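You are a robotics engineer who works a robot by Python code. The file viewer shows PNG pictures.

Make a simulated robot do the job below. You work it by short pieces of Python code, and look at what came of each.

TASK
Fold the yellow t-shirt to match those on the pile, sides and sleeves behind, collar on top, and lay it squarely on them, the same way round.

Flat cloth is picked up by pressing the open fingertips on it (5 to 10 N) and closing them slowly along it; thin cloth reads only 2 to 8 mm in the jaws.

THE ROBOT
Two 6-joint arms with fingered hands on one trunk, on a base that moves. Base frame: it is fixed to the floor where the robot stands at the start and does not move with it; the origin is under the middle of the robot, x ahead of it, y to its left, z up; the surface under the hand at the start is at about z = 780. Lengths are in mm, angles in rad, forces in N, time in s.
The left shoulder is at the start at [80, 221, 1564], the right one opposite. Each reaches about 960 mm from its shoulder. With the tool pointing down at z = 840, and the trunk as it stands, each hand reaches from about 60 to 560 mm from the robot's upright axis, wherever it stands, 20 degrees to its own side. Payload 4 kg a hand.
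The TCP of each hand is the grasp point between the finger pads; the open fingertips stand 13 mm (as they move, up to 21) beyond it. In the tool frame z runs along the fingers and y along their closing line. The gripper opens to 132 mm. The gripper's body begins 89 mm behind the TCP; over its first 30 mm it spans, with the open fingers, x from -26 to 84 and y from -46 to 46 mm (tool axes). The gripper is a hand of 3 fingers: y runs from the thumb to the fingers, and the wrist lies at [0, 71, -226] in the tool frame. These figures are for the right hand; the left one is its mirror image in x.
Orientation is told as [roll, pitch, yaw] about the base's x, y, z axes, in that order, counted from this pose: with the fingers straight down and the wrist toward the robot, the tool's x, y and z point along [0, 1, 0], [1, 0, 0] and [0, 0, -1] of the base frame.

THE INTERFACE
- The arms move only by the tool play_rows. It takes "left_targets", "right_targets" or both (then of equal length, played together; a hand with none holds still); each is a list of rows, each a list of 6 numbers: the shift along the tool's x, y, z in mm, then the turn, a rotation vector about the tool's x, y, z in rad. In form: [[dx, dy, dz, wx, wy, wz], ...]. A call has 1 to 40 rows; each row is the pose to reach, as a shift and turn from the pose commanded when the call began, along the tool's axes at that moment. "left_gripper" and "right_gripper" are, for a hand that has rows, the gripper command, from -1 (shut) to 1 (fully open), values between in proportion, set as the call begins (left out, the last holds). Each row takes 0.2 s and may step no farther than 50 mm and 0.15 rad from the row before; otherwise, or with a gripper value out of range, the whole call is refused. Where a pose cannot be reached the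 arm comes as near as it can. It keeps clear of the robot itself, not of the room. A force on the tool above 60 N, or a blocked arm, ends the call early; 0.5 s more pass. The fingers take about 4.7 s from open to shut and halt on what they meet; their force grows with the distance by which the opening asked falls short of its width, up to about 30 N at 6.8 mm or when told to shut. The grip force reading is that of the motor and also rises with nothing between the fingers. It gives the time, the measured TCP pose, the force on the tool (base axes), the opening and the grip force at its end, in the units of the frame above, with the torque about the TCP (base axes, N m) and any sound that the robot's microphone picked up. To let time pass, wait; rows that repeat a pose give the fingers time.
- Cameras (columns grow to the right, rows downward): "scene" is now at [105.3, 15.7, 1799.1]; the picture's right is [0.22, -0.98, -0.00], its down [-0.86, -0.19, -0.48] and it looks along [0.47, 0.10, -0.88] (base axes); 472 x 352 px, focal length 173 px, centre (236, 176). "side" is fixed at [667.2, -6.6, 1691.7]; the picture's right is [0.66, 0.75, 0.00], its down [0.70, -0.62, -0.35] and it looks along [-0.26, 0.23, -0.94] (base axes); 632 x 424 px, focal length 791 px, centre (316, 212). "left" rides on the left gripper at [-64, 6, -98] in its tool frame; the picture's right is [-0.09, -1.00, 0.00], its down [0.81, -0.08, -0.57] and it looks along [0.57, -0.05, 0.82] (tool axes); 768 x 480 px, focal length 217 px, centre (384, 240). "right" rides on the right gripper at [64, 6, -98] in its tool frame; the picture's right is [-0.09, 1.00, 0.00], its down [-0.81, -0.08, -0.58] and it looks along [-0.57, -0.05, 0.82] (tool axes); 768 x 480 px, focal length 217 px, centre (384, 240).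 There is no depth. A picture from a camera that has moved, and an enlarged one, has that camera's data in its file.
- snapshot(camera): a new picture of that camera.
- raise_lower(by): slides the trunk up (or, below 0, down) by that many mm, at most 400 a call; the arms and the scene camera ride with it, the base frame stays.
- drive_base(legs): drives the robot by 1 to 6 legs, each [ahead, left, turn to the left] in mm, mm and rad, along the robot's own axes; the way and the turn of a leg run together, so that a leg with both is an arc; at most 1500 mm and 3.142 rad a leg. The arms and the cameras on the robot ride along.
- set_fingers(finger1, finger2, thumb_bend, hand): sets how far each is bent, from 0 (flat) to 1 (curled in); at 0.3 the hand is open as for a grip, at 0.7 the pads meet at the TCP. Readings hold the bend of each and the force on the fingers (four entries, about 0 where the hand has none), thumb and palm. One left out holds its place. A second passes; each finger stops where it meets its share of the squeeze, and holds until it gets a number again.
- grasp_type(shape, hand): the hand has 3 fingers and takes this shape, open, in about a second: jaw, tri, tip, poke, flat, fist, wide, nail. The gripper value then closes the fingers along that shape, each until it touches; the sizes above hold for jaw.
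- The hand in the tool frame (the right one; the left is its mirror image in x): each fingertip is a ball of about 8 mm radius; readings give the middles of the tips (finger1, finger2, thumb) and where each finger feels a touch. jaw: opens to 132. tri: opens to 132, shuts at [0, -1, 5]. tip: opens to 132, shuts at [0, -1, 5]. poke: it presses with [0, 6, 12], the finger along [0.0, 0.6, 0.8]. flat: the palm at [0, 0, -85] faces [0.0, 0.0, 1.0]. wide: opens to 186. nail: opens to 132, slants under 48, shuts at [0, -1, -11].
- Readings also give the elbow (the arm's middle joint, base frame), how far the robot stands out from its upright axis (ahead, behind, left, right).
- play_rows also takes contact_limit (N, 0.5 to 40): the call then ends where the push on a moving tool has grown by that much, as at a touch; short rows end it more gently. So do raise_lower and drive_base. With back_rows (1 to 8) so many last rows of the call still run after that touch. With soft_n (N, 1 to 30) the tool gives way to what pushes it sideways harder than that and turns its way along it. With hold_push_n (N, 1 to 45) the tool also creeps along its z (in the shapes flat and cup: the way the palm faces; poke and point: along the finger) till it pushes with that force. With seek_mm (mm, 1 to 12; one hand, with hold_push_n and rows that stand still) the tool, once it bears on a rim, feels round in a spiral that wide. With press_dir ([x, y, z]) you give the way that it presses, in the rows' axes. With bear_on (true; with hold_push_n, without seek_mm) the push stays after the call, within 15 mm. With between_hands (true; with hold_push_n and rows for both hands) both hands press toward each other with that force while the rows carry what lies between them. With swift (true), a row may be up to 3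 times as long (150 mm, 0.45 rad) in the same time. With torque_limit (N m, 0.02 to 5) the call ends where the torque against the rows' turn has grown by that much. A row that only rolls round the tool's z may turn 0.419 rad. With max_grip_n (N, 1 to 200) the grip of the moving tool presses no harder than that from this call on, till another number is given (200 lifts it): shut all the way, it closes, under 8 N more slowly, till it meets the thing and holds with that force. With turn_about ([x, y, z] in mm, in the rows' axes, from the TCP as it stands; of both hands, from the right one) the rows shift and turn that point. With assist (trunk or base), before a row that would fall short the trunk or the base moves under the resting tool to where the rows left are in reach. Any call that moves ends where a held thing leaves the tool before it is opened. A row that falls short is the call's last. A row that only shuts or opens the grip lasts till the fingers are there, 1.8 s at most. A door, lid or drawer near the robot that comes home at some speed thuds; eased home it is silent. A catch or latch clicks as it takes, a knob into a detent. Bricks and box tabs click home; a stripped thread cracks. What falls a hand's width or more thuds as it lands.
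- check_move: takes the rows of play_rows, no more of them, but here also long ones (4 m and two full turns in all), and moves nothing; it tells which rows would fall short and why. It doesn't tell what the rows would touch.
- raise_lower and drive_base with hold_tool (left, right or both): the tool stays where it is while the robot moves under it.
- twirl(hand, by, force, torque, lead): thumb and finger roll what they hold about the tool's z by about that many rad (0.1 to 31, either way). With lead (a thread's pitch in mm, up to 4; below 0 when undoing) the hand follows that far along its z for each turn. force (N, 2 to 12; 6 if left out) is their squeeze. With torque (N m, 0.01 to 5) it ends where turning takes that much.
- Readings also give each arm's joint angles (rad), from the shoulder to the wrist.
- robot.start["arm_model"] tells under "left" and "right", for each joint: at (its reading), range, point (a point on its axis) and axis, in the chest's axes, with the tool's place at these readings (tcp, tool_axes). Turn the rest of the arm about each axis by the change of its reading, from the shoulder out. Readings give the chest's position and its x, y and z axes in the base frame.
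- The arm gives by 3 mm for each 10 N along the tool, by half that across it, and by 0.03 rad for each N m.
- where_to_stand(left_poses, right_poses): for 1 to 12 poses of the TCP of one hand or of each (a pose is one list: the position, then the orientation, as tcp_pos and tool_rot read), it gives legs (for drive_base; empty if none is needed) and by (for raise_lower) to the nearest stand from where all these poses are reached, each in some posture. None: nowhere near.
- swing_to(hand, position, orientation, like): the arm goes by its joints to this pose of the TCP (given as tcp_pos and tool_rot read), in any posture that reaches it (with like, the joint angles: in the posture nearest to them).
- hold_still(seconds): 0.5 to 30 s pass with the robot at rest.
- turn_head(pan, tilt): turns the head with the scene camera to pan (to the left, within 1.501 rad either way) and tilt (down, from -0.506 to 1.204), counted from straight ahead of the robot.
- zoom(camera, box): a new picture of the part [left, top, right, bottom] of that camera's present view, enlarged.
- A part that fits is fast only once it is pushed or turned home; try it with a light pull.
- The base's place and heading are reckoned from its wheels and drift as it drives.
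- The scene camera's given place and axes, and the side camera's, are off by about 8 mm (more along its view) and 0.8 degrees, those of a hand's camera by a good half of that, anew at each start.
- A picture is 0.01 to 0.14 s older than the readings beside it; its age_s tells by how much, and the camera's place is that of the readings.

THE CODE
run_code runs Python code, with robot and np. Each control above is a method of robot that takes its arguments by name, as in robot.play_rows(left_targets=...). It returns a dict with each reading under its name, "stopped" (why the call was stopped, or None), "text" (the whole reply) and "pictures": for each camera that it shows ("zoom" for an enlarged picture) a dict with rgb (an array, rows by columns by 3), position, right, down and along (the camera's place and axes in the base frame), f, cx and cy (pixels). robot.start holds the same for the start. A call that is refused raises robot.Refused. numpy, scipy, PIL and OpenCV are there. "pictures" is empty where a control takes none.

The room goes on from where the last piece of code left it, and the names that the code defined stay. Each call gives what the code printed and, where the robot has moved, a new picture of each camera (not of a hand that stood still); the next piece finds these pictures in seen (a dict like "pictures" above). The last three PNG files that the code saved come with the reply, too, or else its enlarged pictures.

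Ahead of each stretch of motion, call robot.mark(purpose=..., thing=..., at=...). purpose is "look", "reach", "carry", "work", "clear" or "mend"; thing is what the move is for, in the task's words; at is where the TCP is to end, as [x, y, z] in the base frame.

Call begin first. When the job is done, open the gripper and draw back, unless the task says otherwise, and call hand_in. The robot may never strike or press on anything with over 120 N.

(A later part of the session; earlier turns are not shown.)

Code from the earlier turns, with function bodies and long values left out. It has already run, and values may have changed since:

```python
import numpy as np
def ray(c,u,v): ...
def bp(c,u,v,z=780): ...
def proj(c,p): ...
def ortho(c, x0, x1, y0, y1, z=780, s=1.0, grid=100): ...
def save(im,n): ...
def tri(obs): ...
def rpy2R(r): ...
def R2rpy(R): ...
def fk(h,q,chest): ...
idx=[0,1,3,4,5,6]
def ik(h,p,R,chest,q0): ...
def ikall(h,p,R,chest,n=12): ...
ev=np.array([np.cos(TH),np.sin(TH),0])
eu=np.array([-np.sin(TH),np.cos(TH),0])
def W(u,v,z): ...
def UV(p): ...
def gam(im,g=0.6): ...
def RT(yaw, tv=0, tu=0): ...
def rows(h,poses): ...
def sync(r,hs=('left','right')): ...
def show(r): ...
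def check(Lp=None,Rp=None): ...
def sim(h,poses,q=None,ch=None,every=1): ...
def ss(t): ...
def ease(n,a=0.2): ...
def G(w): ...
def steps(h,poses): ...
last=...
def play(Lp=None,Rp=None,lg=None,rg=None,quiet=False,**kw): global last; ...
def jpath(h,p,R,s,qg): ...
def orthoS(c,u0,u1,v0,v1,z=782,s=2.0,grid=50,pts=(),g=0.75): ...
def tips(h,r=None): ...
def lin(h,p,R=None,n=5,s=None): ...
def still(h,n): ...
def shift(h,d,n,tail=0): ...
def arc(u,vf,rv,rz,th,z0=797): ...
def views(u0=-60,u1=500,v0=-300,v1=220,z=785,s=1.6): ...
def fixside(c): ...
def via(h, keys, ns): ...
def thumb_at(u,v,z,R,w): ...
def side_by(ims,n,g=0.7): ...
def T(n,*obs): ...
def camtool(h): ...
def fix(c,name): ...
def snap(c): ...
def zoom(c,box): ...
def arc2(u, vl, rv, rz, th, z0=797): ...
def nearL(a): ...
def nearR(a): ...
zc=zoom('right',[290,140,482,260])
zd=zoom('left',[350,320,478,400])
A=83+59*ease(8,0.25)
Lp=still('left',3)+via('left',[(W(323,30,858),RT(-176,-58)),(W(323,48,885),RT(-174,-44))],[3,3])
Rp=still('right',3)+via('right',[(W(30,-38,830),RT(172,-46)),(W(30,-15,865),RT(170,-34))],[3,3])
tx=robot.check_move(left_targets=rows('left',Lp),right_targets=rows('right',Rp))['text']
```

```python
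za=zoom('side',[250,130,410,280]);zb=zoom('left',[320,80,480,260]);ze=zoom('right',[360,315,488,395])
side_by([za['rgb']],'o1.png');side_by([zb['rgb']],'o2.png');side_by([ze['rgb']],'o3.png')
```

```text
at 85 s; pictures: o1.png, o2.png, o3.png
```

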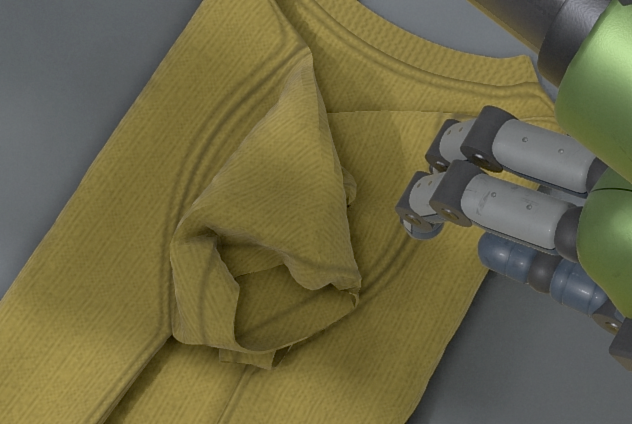

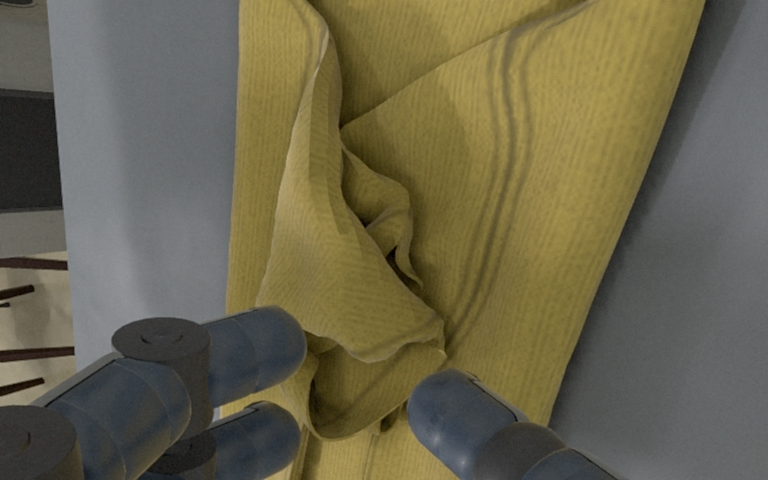

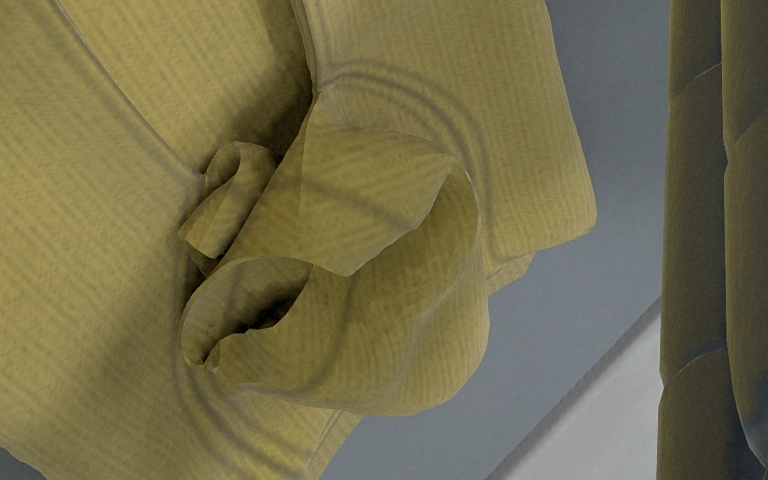

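```python
T('tip',(za,358,290),(zb,443,335),(ze,205,368))
T('edge notch',(za,283,258),(zb,330,340),(ze,272,327))
T('lower lip corner',(za,238,283),(ze,348,275))
T('lower lip start',(za,218,238),(ze,455,163))
T('armpit',(za,172,335),(ze,318,92))
T('shoulder',(za,308,47),(zb,328,35))
T('far cuff low corner',(za,272,367),(ze,182,235))
sd=snap('side');rc=snap('right');lc=snap('left')
T('near hem fold',(rc,391,115),(lc,347,341))
T('far hem fold',(rc,187,228),(lc,399,390))
T('near sh fold',(sd,305,113),(lc,347,57),(rc,459,351))
T('far sh fold',(lc,529,48),(rc,397,417))
T('near neck',(sd,328,112),(lc,378,27))
T('far neck',(sd,406,150),(lc,497,11))
```

```text
tip [304.43  11.26 796.6 ] [1.1, 0.9, 1.0]
edge notch [291.04 -15.33 813.7 ] [3.8, 7.2, 10.8]
lower lip corner [271.16 -25.63 820.1 ] [1.3, 1.3]
lower lip start [283.96 -55.4  811.1 ] [8.5, 8.5]
armpit [243.19 -41.47 797.7 ] [0.1, 0.1]
shoulder [384.16 -68.21 796.7 ] [0.4, 0.4]
far cuff low corner [255.54   0.64 795.4 ] [0.3, 0.3]
near hem fold [-18.3  -62.66 805.6 ] [13.8, 13.8]
far hem fold [  1.15  74.91 792.6 ] [0.4, 0.4]
near sh fold [ 406.52 -118.25  797.1 ] [1.2, 0.7, 0.8]
far sh fold [423.96  42.33 794.1 ] [2.7, 2.7]
near neck [432.78 -99.33 779.5 ] [0.2, 0.2]
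far neck [442.33  11.7  781.5 ] [0.2, 0.2]
at 85 s; pictures: none, as the robot has not moved
```

```python
def at_u(c,px,u):
    d=ray(c,*px);t=(u-UV(c['position'])[0])/(d@eu);return UV(c['position']+t*d)
for px in [(400,415),(465,385),(488,340),(478,215),(452,160)]:
    print(px,[at_u(ze,px,u) for u in (280,300,320,340)])
for px in [(190,205),(230,160),(270,105)]: print(px,[UV(bp(za,*px,z)) for z in (810,825)])
for px in [(262,290),(280,200),(295,130)]: print(px,[UV(bp(zb,*px,z)) for z in (810,825)])
ch=np.array(last['chest position'])
for nm,h,p,Rm in [('stroke','left',W(310,-45,830),RT(-95)),('hem','left',W(12,-10,796),RT(-95)),('top','left',W(205,-26,990),RT(-95,0,-20)),('end','left',W(385,-40,860),RT(-95,0,-55)),
   ('wait','right',W(-120,-150,950),RT(100,0,0)),('fold','right',W(215,-27,800),RT(85,0,18)),('hang','right',W(0,-80,1080),RT(88,0,0)),('hang2','right',W(-170,-105,1060),RT(91,0,-50)),('lay','right',W(-45,-105,850),RT(91,0,-60))]:
    print(nm,[(q[idx],UV(fk(h,q,ch)[2][5]).round()) for q in ikall(h,p,Rm,ch,10)])
```

```text
(400, 415) [array([280.  , -15.16, 844.71]), array([300.  , -17.83, 837.3 ]), array([320.  , -20.51, 829.89]), array([340.  , -23.19, 822.48])]
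(465, 385) [array([280.  , -29.7 , 849.49]), array([300.  , -33.31, 842.38]), array([320.  , -36.91, 835.28]), array([340.  , -40.51, 828.17])]
(488, 340) [array([280.  , -39.85, 846.45]), array([300.  , -44.09, 839.15]), array([320.  , -48.34, 831.85]), array([340.  , -52.59, 824.55])]
(478, 215) [array([280.  , -57.9 , 826.05]), array([300.  , -63.29, 817.45]), array([320.  , -68.69, 808.85]), array([340.  , -74.08, 800.26])]
(452, 160) [array([280.  , -62.94, 812.55]), array([300.  , -68.66, 803.09]), array([320.  , -74.37, 793.64]), array([340.  , -80.09, 784.18])]
(190, 205) [array([291.08, -65.24, 810.  ]), array([286.59, -61.43, 825.  ])]
(230, 160) [array([317.22, -62.98, 810.  ]), array([312.27, -59.21, 825.  ])]
(270, 105) [array([347.58, -63.29, 810.  ]), array([342.11, -59.51, 825.  ])]
(262, 290) [array([289.51, -70.68, 810.  ]), array([298.85, -54.06, 825.  ])]
(280, 200) [array([328.37, -66.81, 810.  ]), array([334.04, -50.55, 825.  ])]
(295, 130) [array([353.92, -63.75, 810.  ]), array([357.17, -47.79, 825.  ])]
stroke [(array([-0.21, -0.1 ,  1.74, -0.68, -1.87, -1.33]), array([ 240.,  -51., 1056.])), (array([-0.21, -0.1 ,  1.74,  2.47,  1.87,  1.81]), array([ 240.,  -51., 1056.]))]
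hem [(array([-0.67,  0.65,  0.58, -0.46, -1.77, -0.71]), array([ -58.,  -16., 1022.])), (array([-0.67,  0.65,  0.58,  2.69,  1.77,  2.43]), array([ -58.,  -16., 1022.]))]
top []
end [(array([ 0.66, -0.1 ,  1.72,  0.26, -1.67, -2.02]), array([ 529.,  -46., 1047.]))]
wait [(array([-0.2 , -0.15,  2.15, -0.69, -1.76, -2.02]), array([ -50., -162., 1176.])), (array([-0.2 , -0.15,  2.15,  2.45,  1.76,  1.13]), array([ -50., -162., 1176.]))]
fold [(array([-0.75,  0.39,  1.07, -0.3 , -1.7 , -0.99]), array([ 212.,  -21., 1036.])), (array([-0.75,  0.39,  1.07,  2.84,  1.7 ,  2.15]), array([ 212.,  -21., 1036.]))]
hang []
hang2 [(array([-0.47,  0.  ,  1.92, -1.64, -1.77, -1.94]), array([  48., -106., 1151.])), (array([-0.47,  0.  ,  1.92,  1.5 ,  1.77,  1.2 ]), array([  48., -106., 1151.]))]
lay []
at 85 s; pictures: none, as the robot has not moved
```

```python
Lp=via('left',[(W(316,-20,885),RT(-130,-15)),(W(310,-58,858),RT(-95,0)),(W(309,-48,840),RT(-95,0)),(W(307,-28,824),RT(-95,0))],[8,6,2,4])
Rp=via('right',[(W(-40,-70,905),RT(168,-18)),(W(-220,-250,905),RT(150,0))],[7,13])
print(steps('left',Lp),steps('right',Rp))
sim('left',Lp,every=4);sim('right',Rp,every=4)
tx=robot.check_move(left_targets=rows('left',Lp),right_targets=rows('right',Rp))['text'];print(tx)
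```

```text
(np.float64(11.301631869670176), 0.15096164746231655) (np.float64(26.315452123093472), 0.053705261689334066)
left 0 err 0.0 [ 0.1   0.37  1.27 -0.07 -1.72 -2.9 ] tcp [323.  46. 885.] wrist [ 315.  149. 1098.]
left 4 err 0.0 [ 0.01  0.14  1.64 -0.34 -1.71 -2.51] tcp [319.  10. 885.] wrist [ 289.   58. 1114.]
left 8 err 0.0 [-0.13 -0.03  1.84 -0.61 -1.79 -1.99] tcp [315. -28. 884.] wrist [ 257.  -19. 1113.]
left 12 err 0.0 [-0.22 -0.12  1.87 -0.69 -1.94 -1.42] tcp [310. -56. 864.] wrist [ 241.  -62. 1090.]
left 16 err 0.0 [-0.21 -0.09  1.74 -0.68 -1.88 -1.34] tcp [308. -42. 834.] wrist [ 238.  -48. 1060.]
left 19 err 0.0 [-0.2  -0.05  1.68 -0.67 -1.84 -1.33] tcp [307. -28. 824.] wrist [ 237.  -34. 1050.]
right 0 err 0.0 [-0.39  0.4   1.22 -0.13 -1.53 -2.86] tcp [ 28. -17. 867.] wrist [  40.   49. 1094.]
right 4 err 0.0 [-0.32  0.18  1.64 -0.14 -1.55 -2.91] tcp [-14. -49. 897.] wrist [  -2.  -25. 1132.]
right 8 err 0.0 [-0.21 -0.03  1.92 -0.14 -1.46 -2.98] tcp [-68. -95. 905.] wrist [ -50. -106. 1141.]
right 10 err 2.4 [-0.11 -0.15  2.04 -0.14 -1.38 -3.  ] tcp [-103. -129.  905.] wrist [ -79. -154. 1139.]
right 11 err 6.5 [-0.06 -0.21  2.09 -0.14 -1.34 -3.  ] tcp [-121. -148.  905.] wrist [ -91. -178. 1137.]
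right 12 err 11.2 [-0.   -0.27  2.13 -0.15 -1.29 -3.  ] tcp [-140. -167.  905.] wrist [-102. -202. 1136.]
right 13 err 16.4 [ 0.05 -0.32  2.17 -0.15 -1.24 -3.  ] tcp [-157. -185.  905.] wrist [-112. -224. 1134.]
right 14 err 21.8 [ 0.11 -0.37  2.2  -0.16 -1.19 -3.  ] tcp [-174. -202.  905.] wrist [-120. -244. 1132.]
right 15 err 27.2 [ 0.16 -0.4   2.22 -0.17 -1.15 -3.  ] tcp [-189. -218.  905.] wrist [-126. -260. 1129.]
right 16 err 32.0 [ 0.21 -0.43  2.23 -0.18 -1.11 -3.  ] tcp [-202. -231.  905.] wrist [-131. -273. 1128.]
right 17 err 35.9 [ 0.24 -0.45  2.24 -0.18 -1.08 -3.  ] tcp [-212. -241.  905.] wrist [-135. -283. 1126.]
right 18 err 38.6 [ 0.27 -0.47  2.24 -0.19 -1.07 -3.  ] tcp [-218. -248.  905.] wrist [-137. -288. 1125.]
right 19 err 39.5 [ 0.27 -0.47  2.24 -0.19 -1.06 -3.  ] tcp [-220. -250.  905.] wrist [-138. -291. 1125.]
right hand would fall short: row 12, 13, 14, 15, 16, 17, 18, 19, 20 (row 12: joint 6 at its end (1 is at the shoulder); short by 19.0 mm and 0.017 rad; the last pose is in reach with the trunk moved by -50.0 mm; with assist the robot looks for a place from which the rows are in reach)
left fingertips at the last pose, as now bent (base frame): [[414.0, 199.0, 819.0], [438.0, 203.0, 819.0], [420.0, 239.0, 820.0]]
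right fingertips at the last pose, as now bent (base frame): [[315.0, -352.0, 900.0], [322.0, -329.0, 900.0], [356.0, -351.0, 901.0]]
at 85 s; pictures: scene, side
```

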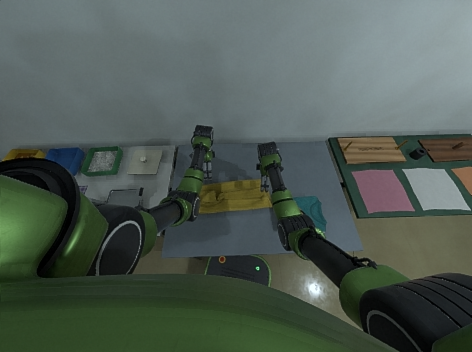

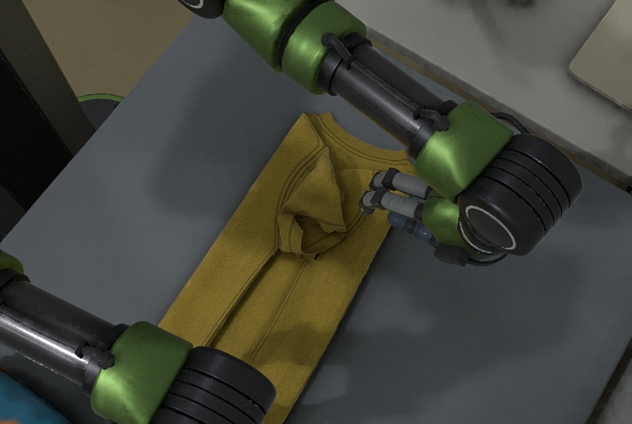

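```python
Lp=via('left',[(W(316,-20,885),RT(-132,-16)),(W(310,-58,858),RT(-95,0)),(W(309,-48,840),RT(-95,0)),(W(307,-28,824),RT(-95,0))],[8,7,2,4])
Rp=via('right',[(W(-40,-70,905),RT(160,-18)),(W(-290,-260,915),RT(112,0))],[7,14])
print(steps('left',Lp),steps('right',Rp))
sim('right',Rp,every=5)
tx=robot.check_move(left_targets=rows('left',Lp),right_targets=rows('right',Rp))['text'];print(tx)
if 'every row is in reach' in tx:
    robot.mark(purpose='work',thing='yellow t-shirt: lay the near sleeve flat',at=[float(x) for x in W(307,-28,812)])
    r=play(Lp,Rp,G(36),None)
    if r['ok']: r=play(still('left',5),None,hold_push_n=4)
    za=zoom('side',[250,130,410,280])
```

```text
(np.float64(11.407990825396691), 0.1445568552901929) (np.float64(30.36693243543715), 0.08671473247950906)
right 0 err 0.0 [-0.39  0.4   1.22 -0.13 -1.53 -2.85] tcp [ 28. -17. 867.] wrist [  40.   49. 1094.]
right 5 err 0.0 [-0.32  0.13  1.72 -0.22 -1.55 -2.82] tcp [-27. -60. 902.] wrist [  -5.  -45. 1137.]
right 10 err 0.0 [-0.11 -0.11  2.01 -0.29 -1.46 -2.76] tcp [-115. -127.  910.] wrist [ -81. -141. 1143.]
right 15 err 0.0 [ 0.31 -0.28  2.17 -0.29 -1.3  -2.74] tcp [-231. -216.  914.] wrist [-177. -241. 1142.]
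right 20 err 0.0 [ 0.55 -0.3   2.17 -0.26 -1.23 -2.75] tcp [-290. -260.  915.] wrist [-224. -286. 1141.]
every row is in reach
left fingertips at the last pose, as now bent (base frame): [[414.0, 199.0, 819.0], [438.0, 203.0, 819.0], [420.0, 239.0, 820.0]]
right fingertips at the last pose, as now bent (base frame): [[323.0, -408.0, 910.0], [343.0, -393.0, 910.0], [356.0, -432.0, 911.0]]
t 90.5 stopped None chest [1.7, -0.3, 1443.4]
left uvz [306.9  -28.65 824.1 ] rot [ -0.1  -0.1 -80.9] F [-1.3, -0.4, 1.0] w 35.7 gf 0.1 q [-0.195, -0.058, 0.0, 1.689, -0.674, -1.847, -1.333]
   tips [[-12.6, 26.1, 4.7], [11.3, 25.6, 4.9], [-0.3, -26.4, 3.5]] ff [0.0, 0.1, 0.0, 0.1, 0.1, 0.1]
right uvz [-289.81 -260.72  914.8 ] rot [  0.   -0.1 126.3] F [0.1, 0.1, 0.1] w 22.0 gf 0.1 q [0.559, -0.305, 0.0, 2.182, -0.255, -1.223, -2.756]
   tips [[12.4, 18.9, 5.5], [-12.4, 19.7, 5.4], [0.0, -19.4, 3.6]] ff [0.0, 0.0, 0.0, 0.0, 0.0, 0.0]
t 91.9 stopped None chest [1.8, -0.3, 1443.4]
left uvz [307.16 -28.89 821.1 ] rot [ -0.2  -0.1 -80.9] F [-1.2, -0.3, 1.1] w 35.7 gf 0.0 q [-0.195, -0.058, 0.0, 1.682, -0.672, -1.84, -1.328]
   tips [[-12.6, 26.1, 4.7], [11.3, 25.6, 4.9], [-0.3, -26.4, 3.5]] ff [0.0, 0.0, 0.0, 0.1, 0.0, 0.0]
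right uvz [-289.83 -260.62  915.  ] rot [  0.   -0.1 126.3] F [-0.2, 0.1, 0.3] w 22.0 gf 0.1 q [0.559, -0.305, 0.0, 2.182, -0.255, -1.225, -2.756]
   tips [[12.4, 18.9, 5.5], [-12.4, 19.7, 5.4], [0.0, -19.4, 3.6]] ff [0.0, 0.0, 0.0, 0.0, 0.0, 0.0]
at 92 s; pictures: scene, right, left, side, 163_zoom.png
```

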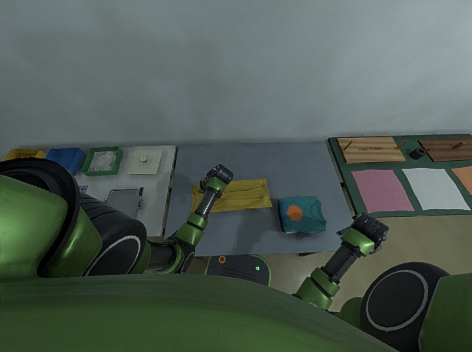

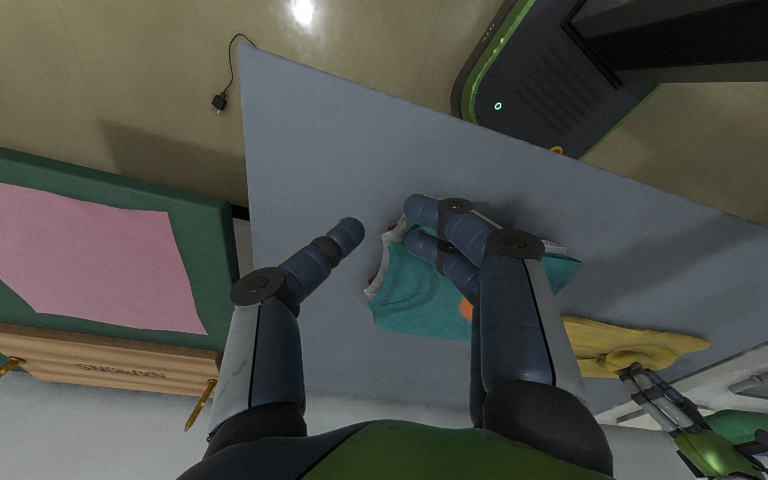

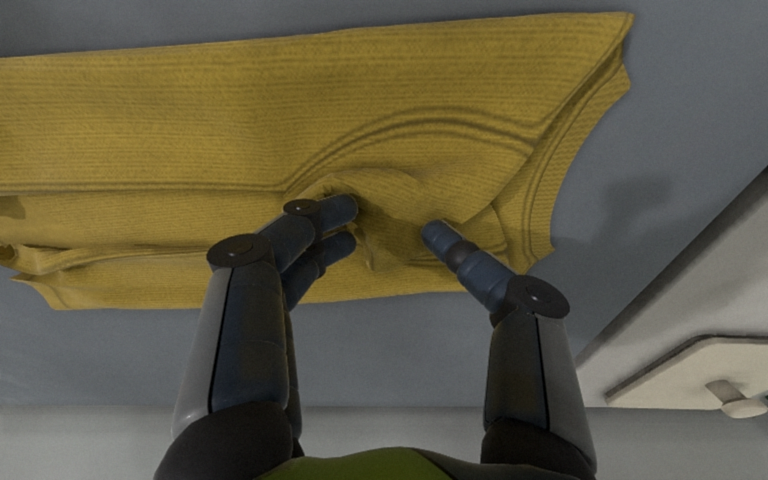

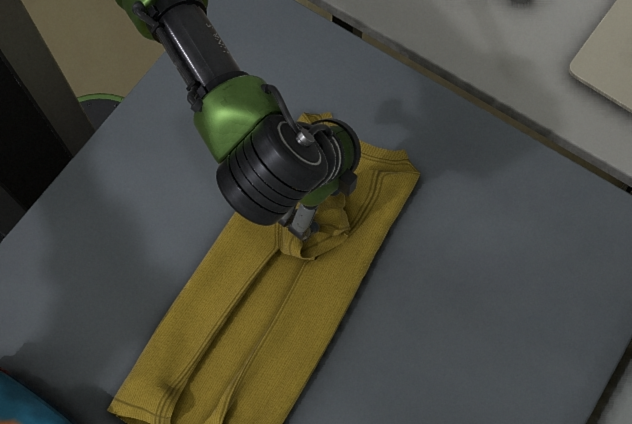

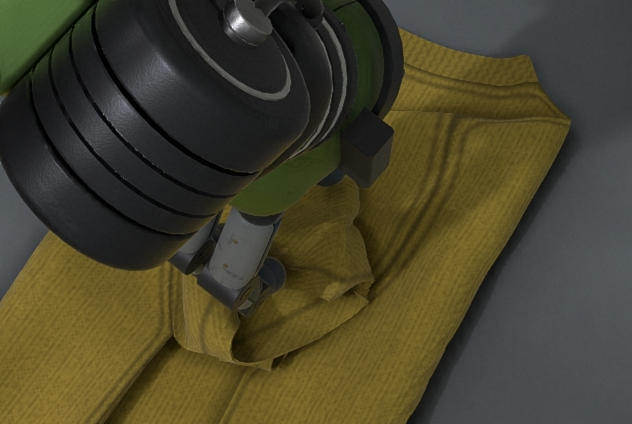

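```python
r=play(lin('left',W(307,-22,803),s=np.arange(1,6)/5),None,contact_limit=5)
zb=zoom('left',[264,130,534,300])
RH=RT(-95,0,2)
Lp=via('left',[(W(295,-22,850),RT(-95)),(W(150,-18,865),RT(-95)),(W(18,-10,838),RH)],[3,6,6])
print(steps('left',Lp))
tx=robot.check_move(left_targets=rows('left',Lp))['text'];print(tx)
```

```text
t 93.3 stopped None chest [1.7, -0.4, 1443.5]
left uvz [306.66 -22.42 803.7 ] rot [ -0.2  -0.1 -80.8] F [-1.6, -0.2, 2.9] w 36.1 gf 0.0 q [-0.188, -0.037, 0.0, 1.609, -0.665, -1.794, -1.3]
   tips [[-12.6, 26.1, 4.7], [11.3, 25.6, 4.9], [-0.3, -26.4, 3.5]] ff [0.1, 0.0, 0.0, 0.0, 0.1, 0.1]
right uvz [-289.93 -260.65  915.  ] rot [  0.   -0.1 126.3] F [0.0, 0.0, 0.0] w 22.0 gf 0.1 q [0.559, -0.305, 0.0, 2.182, -0.255, -1.225, -2.756]
   tips [[12.4, 18.9, 5.5], [-12.4, 19.7, 5.4], [0.0, -19.4, 3.6]] ff [0.0, 0.0, 0.0, 0.0, 0.0, 0.0]
(np.float64(29.85734133464185), 0.008403437139391802)
left hand would fall short: row 7, 8, 9, 10, 11, 12, 13, 14, 15 (row 7: joint 5 at its end (1 is at the shoulder); short by 28.0 mm and 0.0 rad; another posture of the arm reaches the last pose; with assist the robot looks for a place from which the rows are in reach)
left fingertips at the last pose, as now bent (base frame): [[505.0, -84.0, 832.0], [528.0, -80.0, 832.0], [508.0, -29.0, 835.0]]
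at 94 s; pictures: scene, left, side, 166_zoom.png
```

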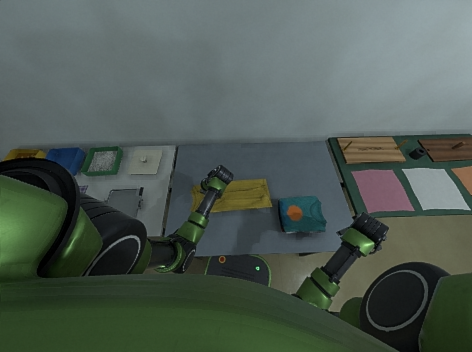

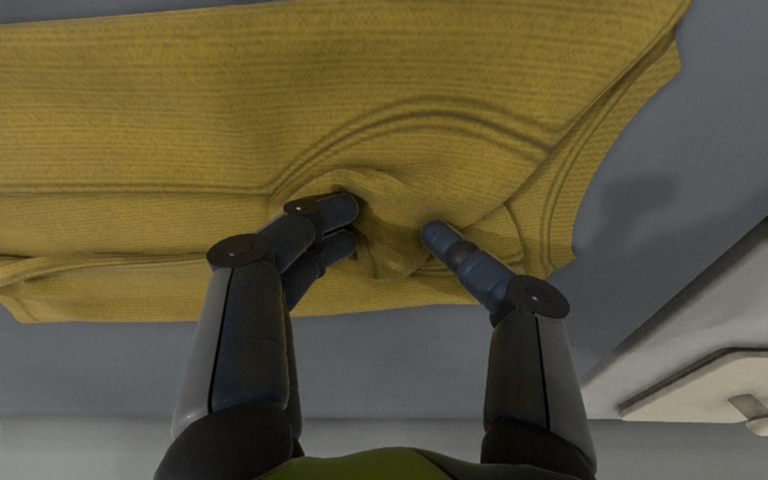

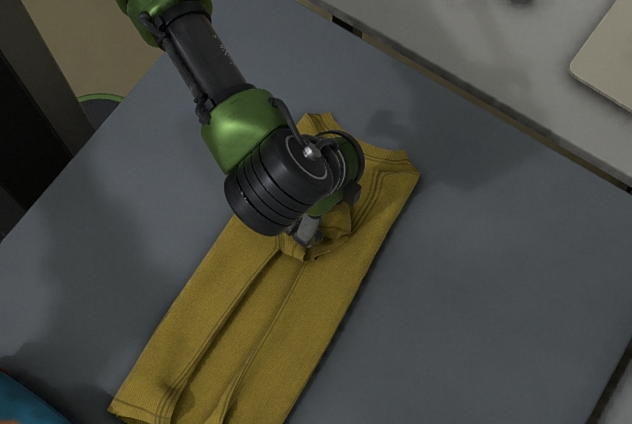

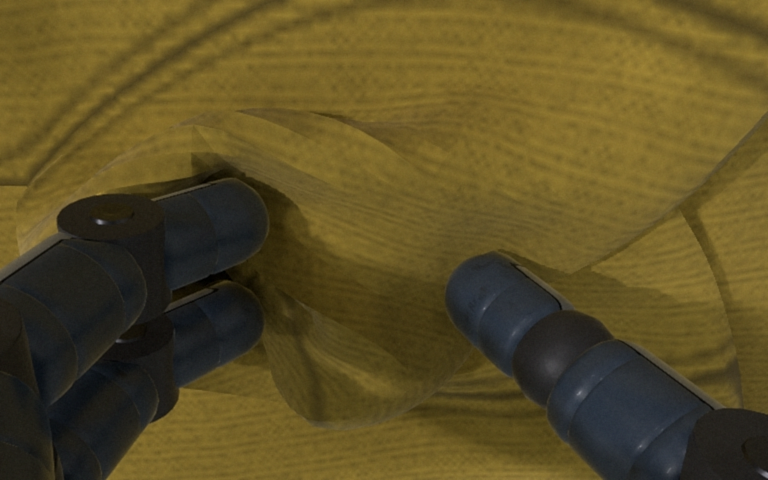

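```python
Lp=via('left',[(W(300,-22,845),RT(-95,0,-4)),(W(150,-18,856),RT(-97,0,-15)),(W(18,-10,828),RH)],[3,6,7])
print(steps('left',Lp))
q,_=sim('left',Lp,every=2)
tx=robot.check_move(left_targets=rows('left',Lp))['text'];print(tx)
ch=np.array(last['chest position'])
for a in (0,15,30,45,60,75,90,105,120,135,150,165):
    th=np.radians(a);p=W(205-190*np.cos(th),-26+16*np.cos(th),797+175*np.sin(th))
    out=[]
    for tv in (0,12):
      for tu in (0,-15,-30,-45,-60):
        qq,e=ik('left',p,RT(-95,tv,tu),ch,q);out.append('%5.2f'%qq[5] if e<1 else '  x  ')
      out.append('|')
    print(a,UV(p).round(),' '.join(out))
```

```text
(np.float64(31.970125663302788), 0.06357965063565357)
left 0 err 0.0 [-0.18 -0.03  1.63 -0.66 -1.81 -1.32] tcp [306. -22. 813.] wrist [ 239.  -28. 1040.]
left 2 err 0.0 [-0.16 -0.04  1.74 -0.62 -1.86 -1.38] tcp [300. -22. 845.] wrist [ 246.  -28. 1075.]
left 4 err 0.0 [-0.2  -0.02  1.75 -0.55 -1.88 -1.34] tcp [267. -21. 851.] wrist [ 230.  -28. 1084.]
left 6 err 0.0 [-0.3   0.03  1.7  -0.46 -1.9  -1.24] tcp [206. -20. 855.] wrist [ 188.  -28. 1090.]
left 8 err 0.0 [-0.39  0.11  1.62 -0.41 -1.91 -1.14] tcp [150. -18. 856.] wrist [ 141.  -27. 1092.]
left 10 err 0.0 [-0.5   0.22  1.46 -0.44 -1.94 -1.04] tcp [102. -15. 850.] wrist [  79.  -24. 1086.]
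left 12 err 0.0 [-0.6   0.39  1.16 -0.48 -1.96 -0.91] tcp [ 54. -12. 839.] wrist [   2.  -20. 1070.]
left 14 err 0.0 [-0.66  0.57  0.83 -0.5  -1.93 -0.8 ] tcp [ 23. -10. 830.] wrist [ -52.  -17. 1054.]
left 15 err 0.0 [-0.67  0.6   0.76 -0.5  -1.91 -0.78] tcp [ 18. -10. 828.] wrist [ -60.  -16. 1051.]
every row is in reach
left fingertips at the last pose, as now bent (base frame): [[505.0, -84.0, 822.0], [529.0, -80.0, 822.0], [508.0, -29.0, 825.0]]
0 [ 15. -10. 797.] -1.78 -1.72 -1.56 -1.36 -1.15 | -1.79 -1.66 -1.46 -1.21 -0.96 |
15 [ 21. -11. 842.] -1.96 -1.87 -1.71 -1.50 -1.29 | -1.94 -1.79 -1.59 -1.35 -1.10 |
30 [ 40. -12. 884.]   x   -1.99 -1.84 -1.64 -1.42 |   x   -1.91 -1.71 -1.47 -1.23 |
45 [ 71. -15. 921.]   x     x   -1.94 -1.75 -1.55 |   x   -2.00 -1.80 -1.58 -1.35 |
60 [110. -18. 949.]   x     x     x   -1.85 -1.66 |   x     x   -1.87 -1.66 -1.45 |
75 [156. -22. 966.]   x     x     x   -1.91 -1.75 |   x     x   -1.90 -1.70 -1.53 |
90 [205. -26. 972.]   x     x     x   -1.94 -1.81 |   x     x   -1.89 -1.72 -1.59 |
105 [254. -30. 966.]   x     x     x   -1.94 -1.84 |   x   -1.98 -1.83 -1.70 -1.63 |
120 [300. -34. 949.]   x     x   -1.97 -1.90 -1.84 | -2.01 -1.87 -1.74 -1.66 -1.64 |
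135 [339. -37. 921.] -2.01 -1.93 -1.87 -1.82 -1.81 | -1.87 -1.73 -1.63 -1.59 -1.61 |
150 [370. -40. 884.] -1.88 -1.80 -1.74 -1.73 -1.74 | -1.73 -1.58 -1.50 -1.50 -1.56 |
165 [389. -41. 842.] -1.75 -1.66 -1.61 -1.61 -1.64 | -1.59 -1.44 -1.37 -1.40 -1.47 |
at 94 s; pictures: scene, side
```

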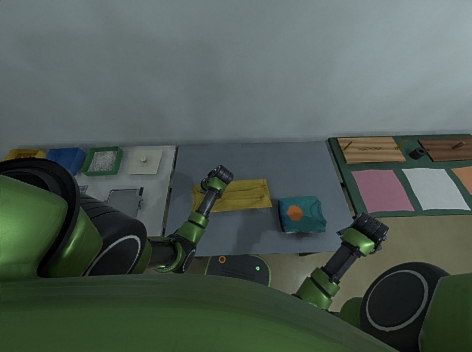

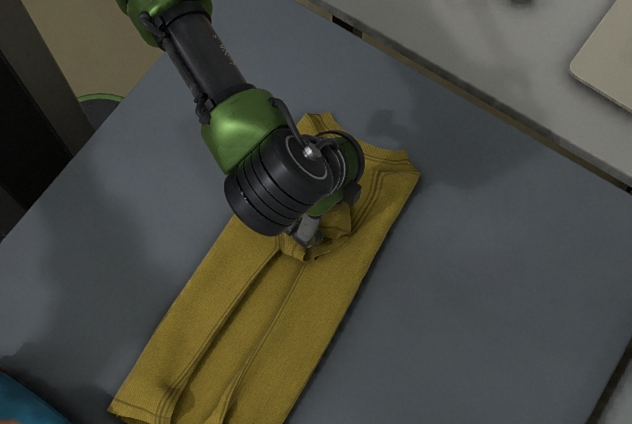

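```python
RH=RT(-95,0,-2)
Lp=via('left',[(W(300,-22,845),RT(-95,0,-4)),(W(150,-18,856),RT(-97,0,-15)),(W(18,-10,828),RH)],[3,6,7])
robot.mark(purpose='reach',thing='yellow t-shirt: middle of the hem',at=[float(x) for x in W(15,-10,796)])
r=play(Lp,None,G(26))
sc=zoom('scene',[180,160,340,279])
save(orthoS(snap('side'),-60,500,-200,140,z=790,s=1.8),'o1.png')
save(orthoS(snap('left'),-120,200,-150,120,z=785,s=3,pts=tips('left')),'o2.png')
za=zoom('side',[250,130,410,280]);zb=zoom('left',[440,170,632,290]);zr=zoom('right',[560,300,720,400])
side_by([za['rgb'],zb['rgb']],'o3.png')
```

```text
t 95.5 stopped stopped in row 8 (left hand): the held thing left the tool; the commanded pose is now the measured one chest [2.3, -0.9, 1443.4]
left uvz [189.46 -19.07 855.3 ] rot [  1.8 -13.4 -82.7] F [0.0, 0.1, 0.5] w 25.5 gf 0.1 q [-0.333, 0.038, 0.0, 1.705, -0.45, -1.904, -1.21]
   tips [[-12.2, 21.1, 4.3], [13.1, 21.6, 5.5], [0.6, -21.7, 3.8]] ff [0.0, 0.0, 0.1, 0.0, 0.0, 0.0]
right uvz [-290.29 -260.43  914.7 ] rot [  0.   -0.1 126.3] F [0.0, 0.0, -0.1] w 22.0 gf 0.0 q [0.559, -0.305, 0.0, 2.183, -0.255, -1.225, -2.756]
   tips [[12.4, 18.9, 5.5], [-12.4, 19.7, 5.4], [0.0, -19.4, 3.6]] ff [0.0, 0.1, 0.0, 0.0, 0.0, 0.0]
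at 96 s; pictures: scene, left, side, o1.png, o2.png, o3.png
```

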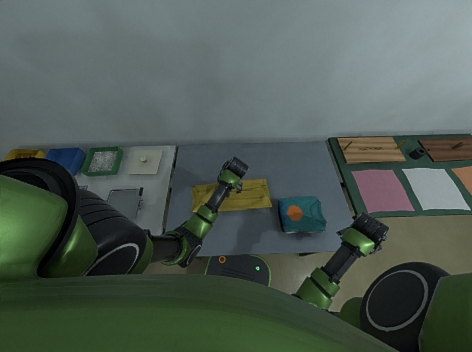

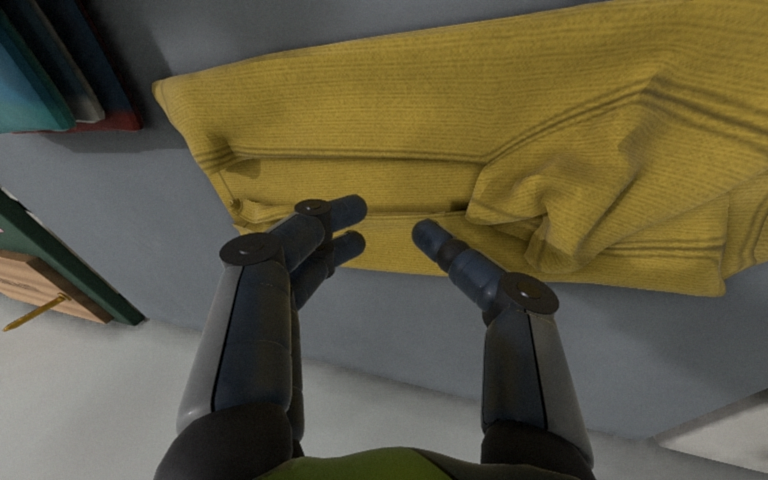

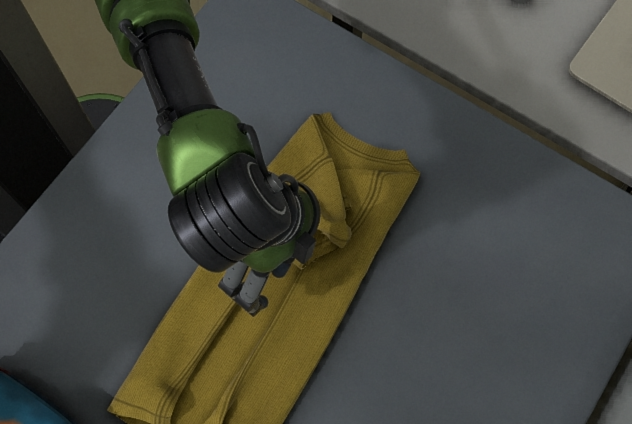

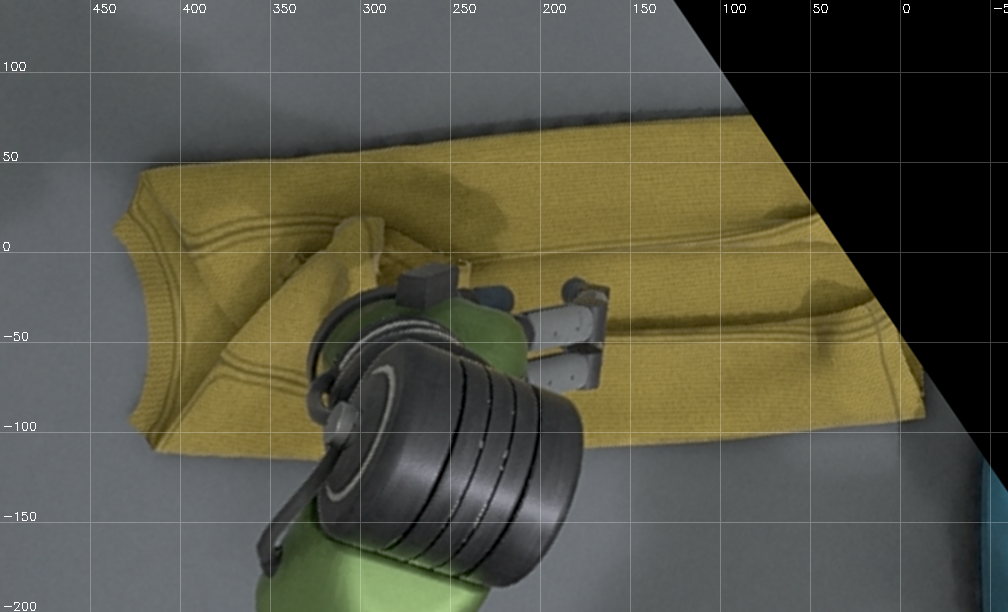

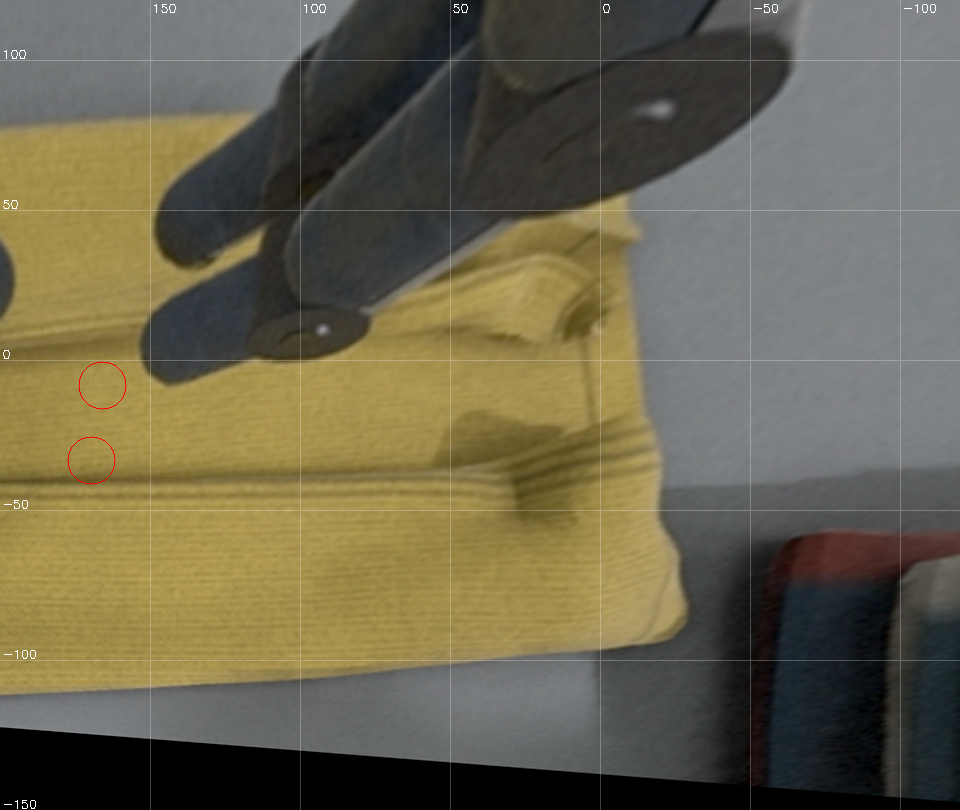

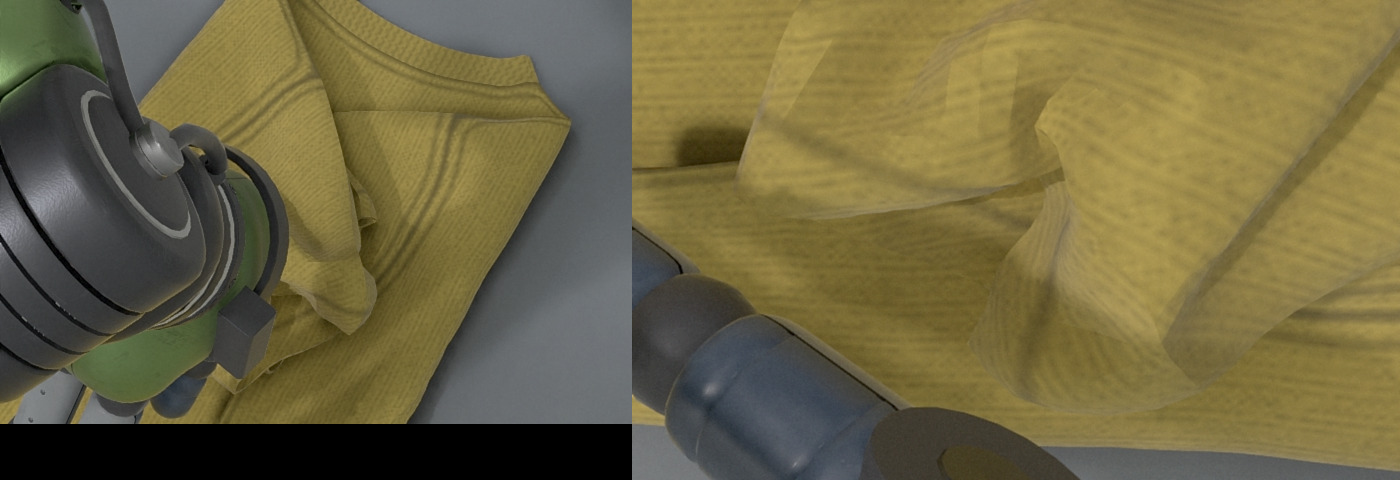

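```python
lc=snap('left');sd=snap('side')
save(orthoS(lc,-60,500,-200,140,z=790,s=1.8),'o1.png')
sc=zoom('scene',[185,165,285,240])
save(orthoS(sc,-60,500,-200,140,z=788,s=1.8),'o2.png')
side_by([zr['rgb']],'o3.png')
T('sleeve tip',(za,375,285),(zb,1170-632,385))
T('sleeve tip2',(za,352,333),(zb,970-632,348))
```

```text
sleeve tip [305.99  17.74 816.8 ] [3.3, 3.3]
sleeve tip2 [282.77  21.46 807.5 ] [0.2, 0.2]
at 96 s; pictures: o1.png, o2.png, o3.png
```

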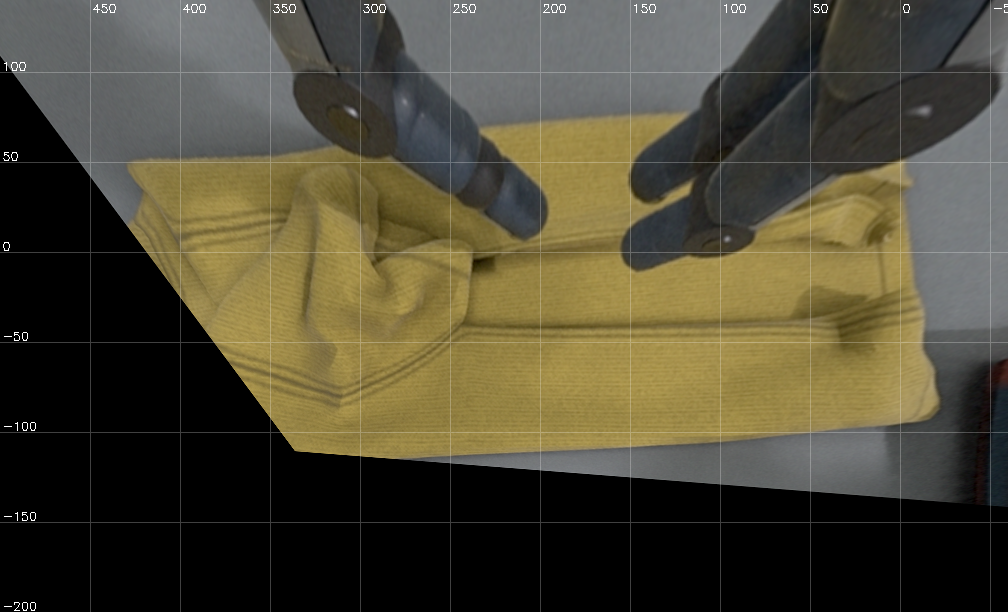

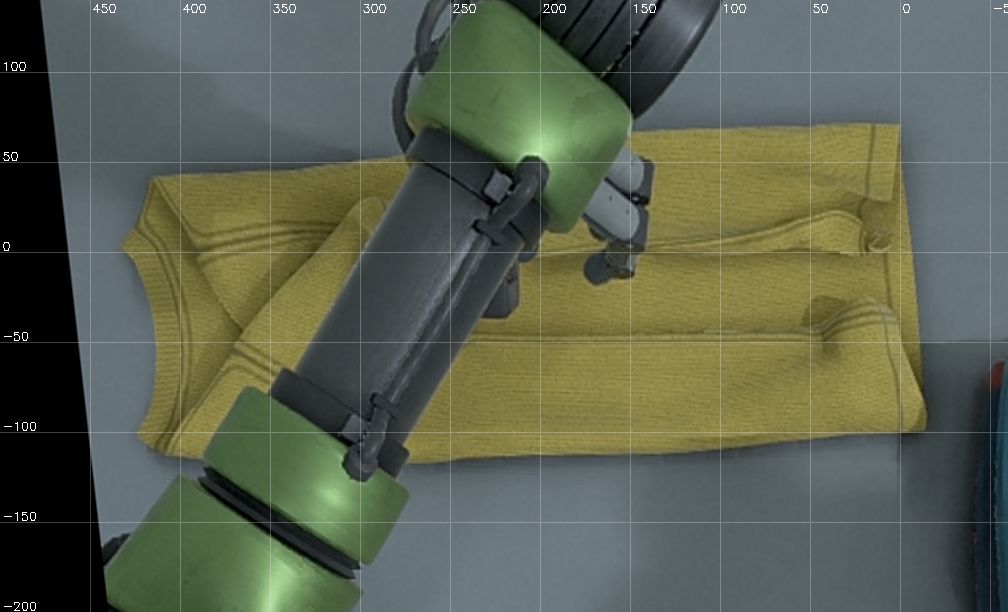

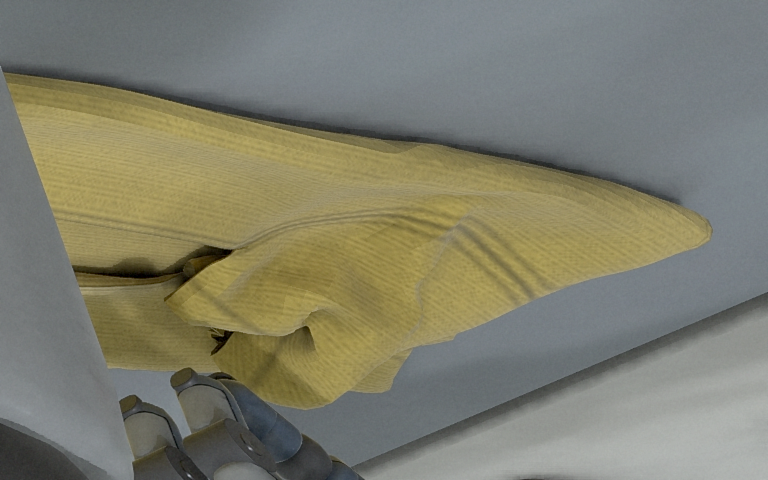

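```python
Lp=via('left',[(W(100,-15,850),RT(-96,0,-11)),(W(20,-11,826),RH),(W(18,-11,803),RH)],[4,5,3])
print(steps('left',Lp))
tx=robot.check_move(left_targets=rows('left',Lp))['text'];print(tx)
if 'every row is in reach' in tx:
    r=play(Lp,None)
    save(orthoS(snap('left'),-70,130,-110,90,z=784,s=4,pts=tips('left')),'o2.png');print(tips('left'))
```

```text
(np.float64(29.656673596257253), 0.0428883498615029)
every row is in reach
left fingertips at the last pose, as now bent (base frame): [[503.0, -79.0, 799.0], [526.0, -75.0, 799.0], [508.0, -34.0, 799.0]]
t 99.0 stopped None chest [2.6, -1.5, 1443.4]
left uvz [ 17.89 -10.8  803.6 ] rot [  0.4  -2.1 -80.9] F [-1.0, -0.3, 1.4] w 25.5 gf 0.0 q [-0.658, 0.545, 0.0, 0.812, -0.457, -1.838, -0.764]
   tips [[-12.2, 21.1, 4.3], [13.1, 21.6, 5.5], [0.6, -21.7, 3.8]] ff [0.0, 0.1, 0.0, 0.1, 0.0, 0.0]
right uvz [-290.54 -260.7   914.6 ] rot [  0.   -0.1 126.3] F [0.2, 0.1, 0.0] w 22.0 gf 0.1 q [0.559, -0.307, 0.0, 2.183, -0.255, -1.223, -2.758]
   tips [[12.4, 18.9, 5.5], [-12.4, 19.7, 5.4], [0.0, -19.4, 3.6]] ff [0.0, 0.0, 0.0, 0.0, 0.0, 0.0]
[[ -2.19 -24.81 800.  ]
 [ -4.98   0.35 798.99]
 [ 39.29  -8.26 799.  ]]
at 99 s; pictures: scene, left, side, o2.png
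```

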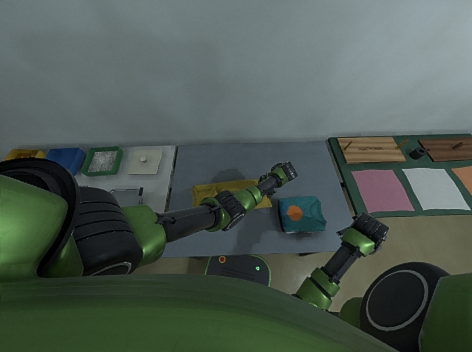

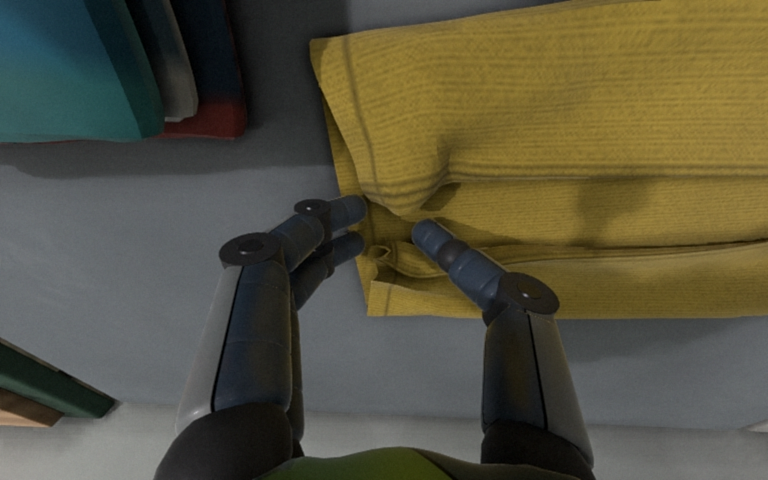

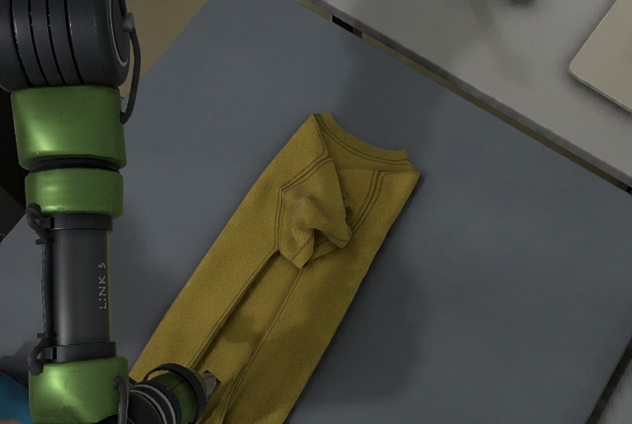

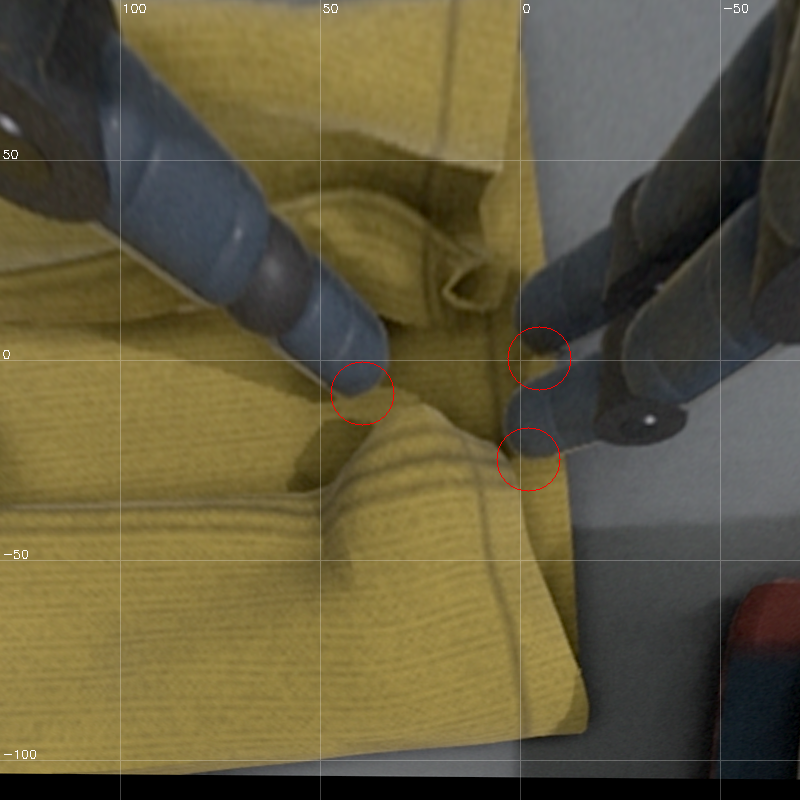

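```python
r=play(lin('left',W(19,-12,797),n=2),None,quiet=True)
r=play(still('left',4),None,hold_push_n=7)
r=play(shift('left',16*eu,6,3),None,-1,hold_push_n=7)
zb=zoom('left',[264,130,534,300])
```

```text
t 100.8 stopped None chest [1.8, -1.3, 1443.5]
left uvz [ 19.39 -11.45 796.3 ] rot [  0.5  -1.9 -80.9] F [-1.3, 0.1, 6.5] w 26.6 gf 0.0 q [-0.658, 0.553, 0.0, 0.773, -0.456, -1.813, -0.75]
   tips [[-12.2, 21.1, 4.3], [13.1, 21.6, 5.5], [0.6, -21.7, 3.8]] ff [0.0, 0.0, 0.0, 0.0, 0.0, 0.1]
right uvz [-290.37 -260.96  914.7 ] rot [ -0.1  -0.1 126.3] F [0.0, 0.1, 0.2] w 22.0 gf 0.0 q [0.559, -0.307, 0.0, 2.183, -0.255, -1.223, -2.756]
   tips [[12.4, 18.9, 5.5], [-12.4, 19.7, 5.4], [0.0, -19.4, 3.6]] ff [0.1, 0.0, 0.1, 0.1, 0.0, 0.0]
t 102.8 stopped None chest [2.3, -1.4, 1443.4]
left uvz [ 33.65 -11.15 796.4 ] rot [  0.6  -2.2 -81. ] F [-0.7, -1.0, 4.7] w 0.0 gf 29.6 q [-0.641, 0.499, 0.0, 0.866, -0.466, -1.836, -0.784]
   tips [[-12.0, 3.5, 4.5], [11.9, 3.7, 5.1], [0.1, -6.0, 3.2]] ff [0.1, 0.1, 0.1, 0.1, 0.0, 0.0]
right uvz [-290.56 -260.6   914.7 ] rot [  0.   -0.1 126.3] F [0.1, 0.0, -0.1] w 22.0 gf 0.1 q [0.559, -0.307, 0.0, 2.183, -0.255, -1.225, -2.756]
   tips [[12.4, 18.9, 5.5], [-12.4, 19.7, 5.4], [0.0, -19.4, 3.6]] ff [0.0, 0.0, 0.0, 0.0, 0.0, 0.0]
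at 103 s; pictures: scene, left, side, 189_zoom.png
```

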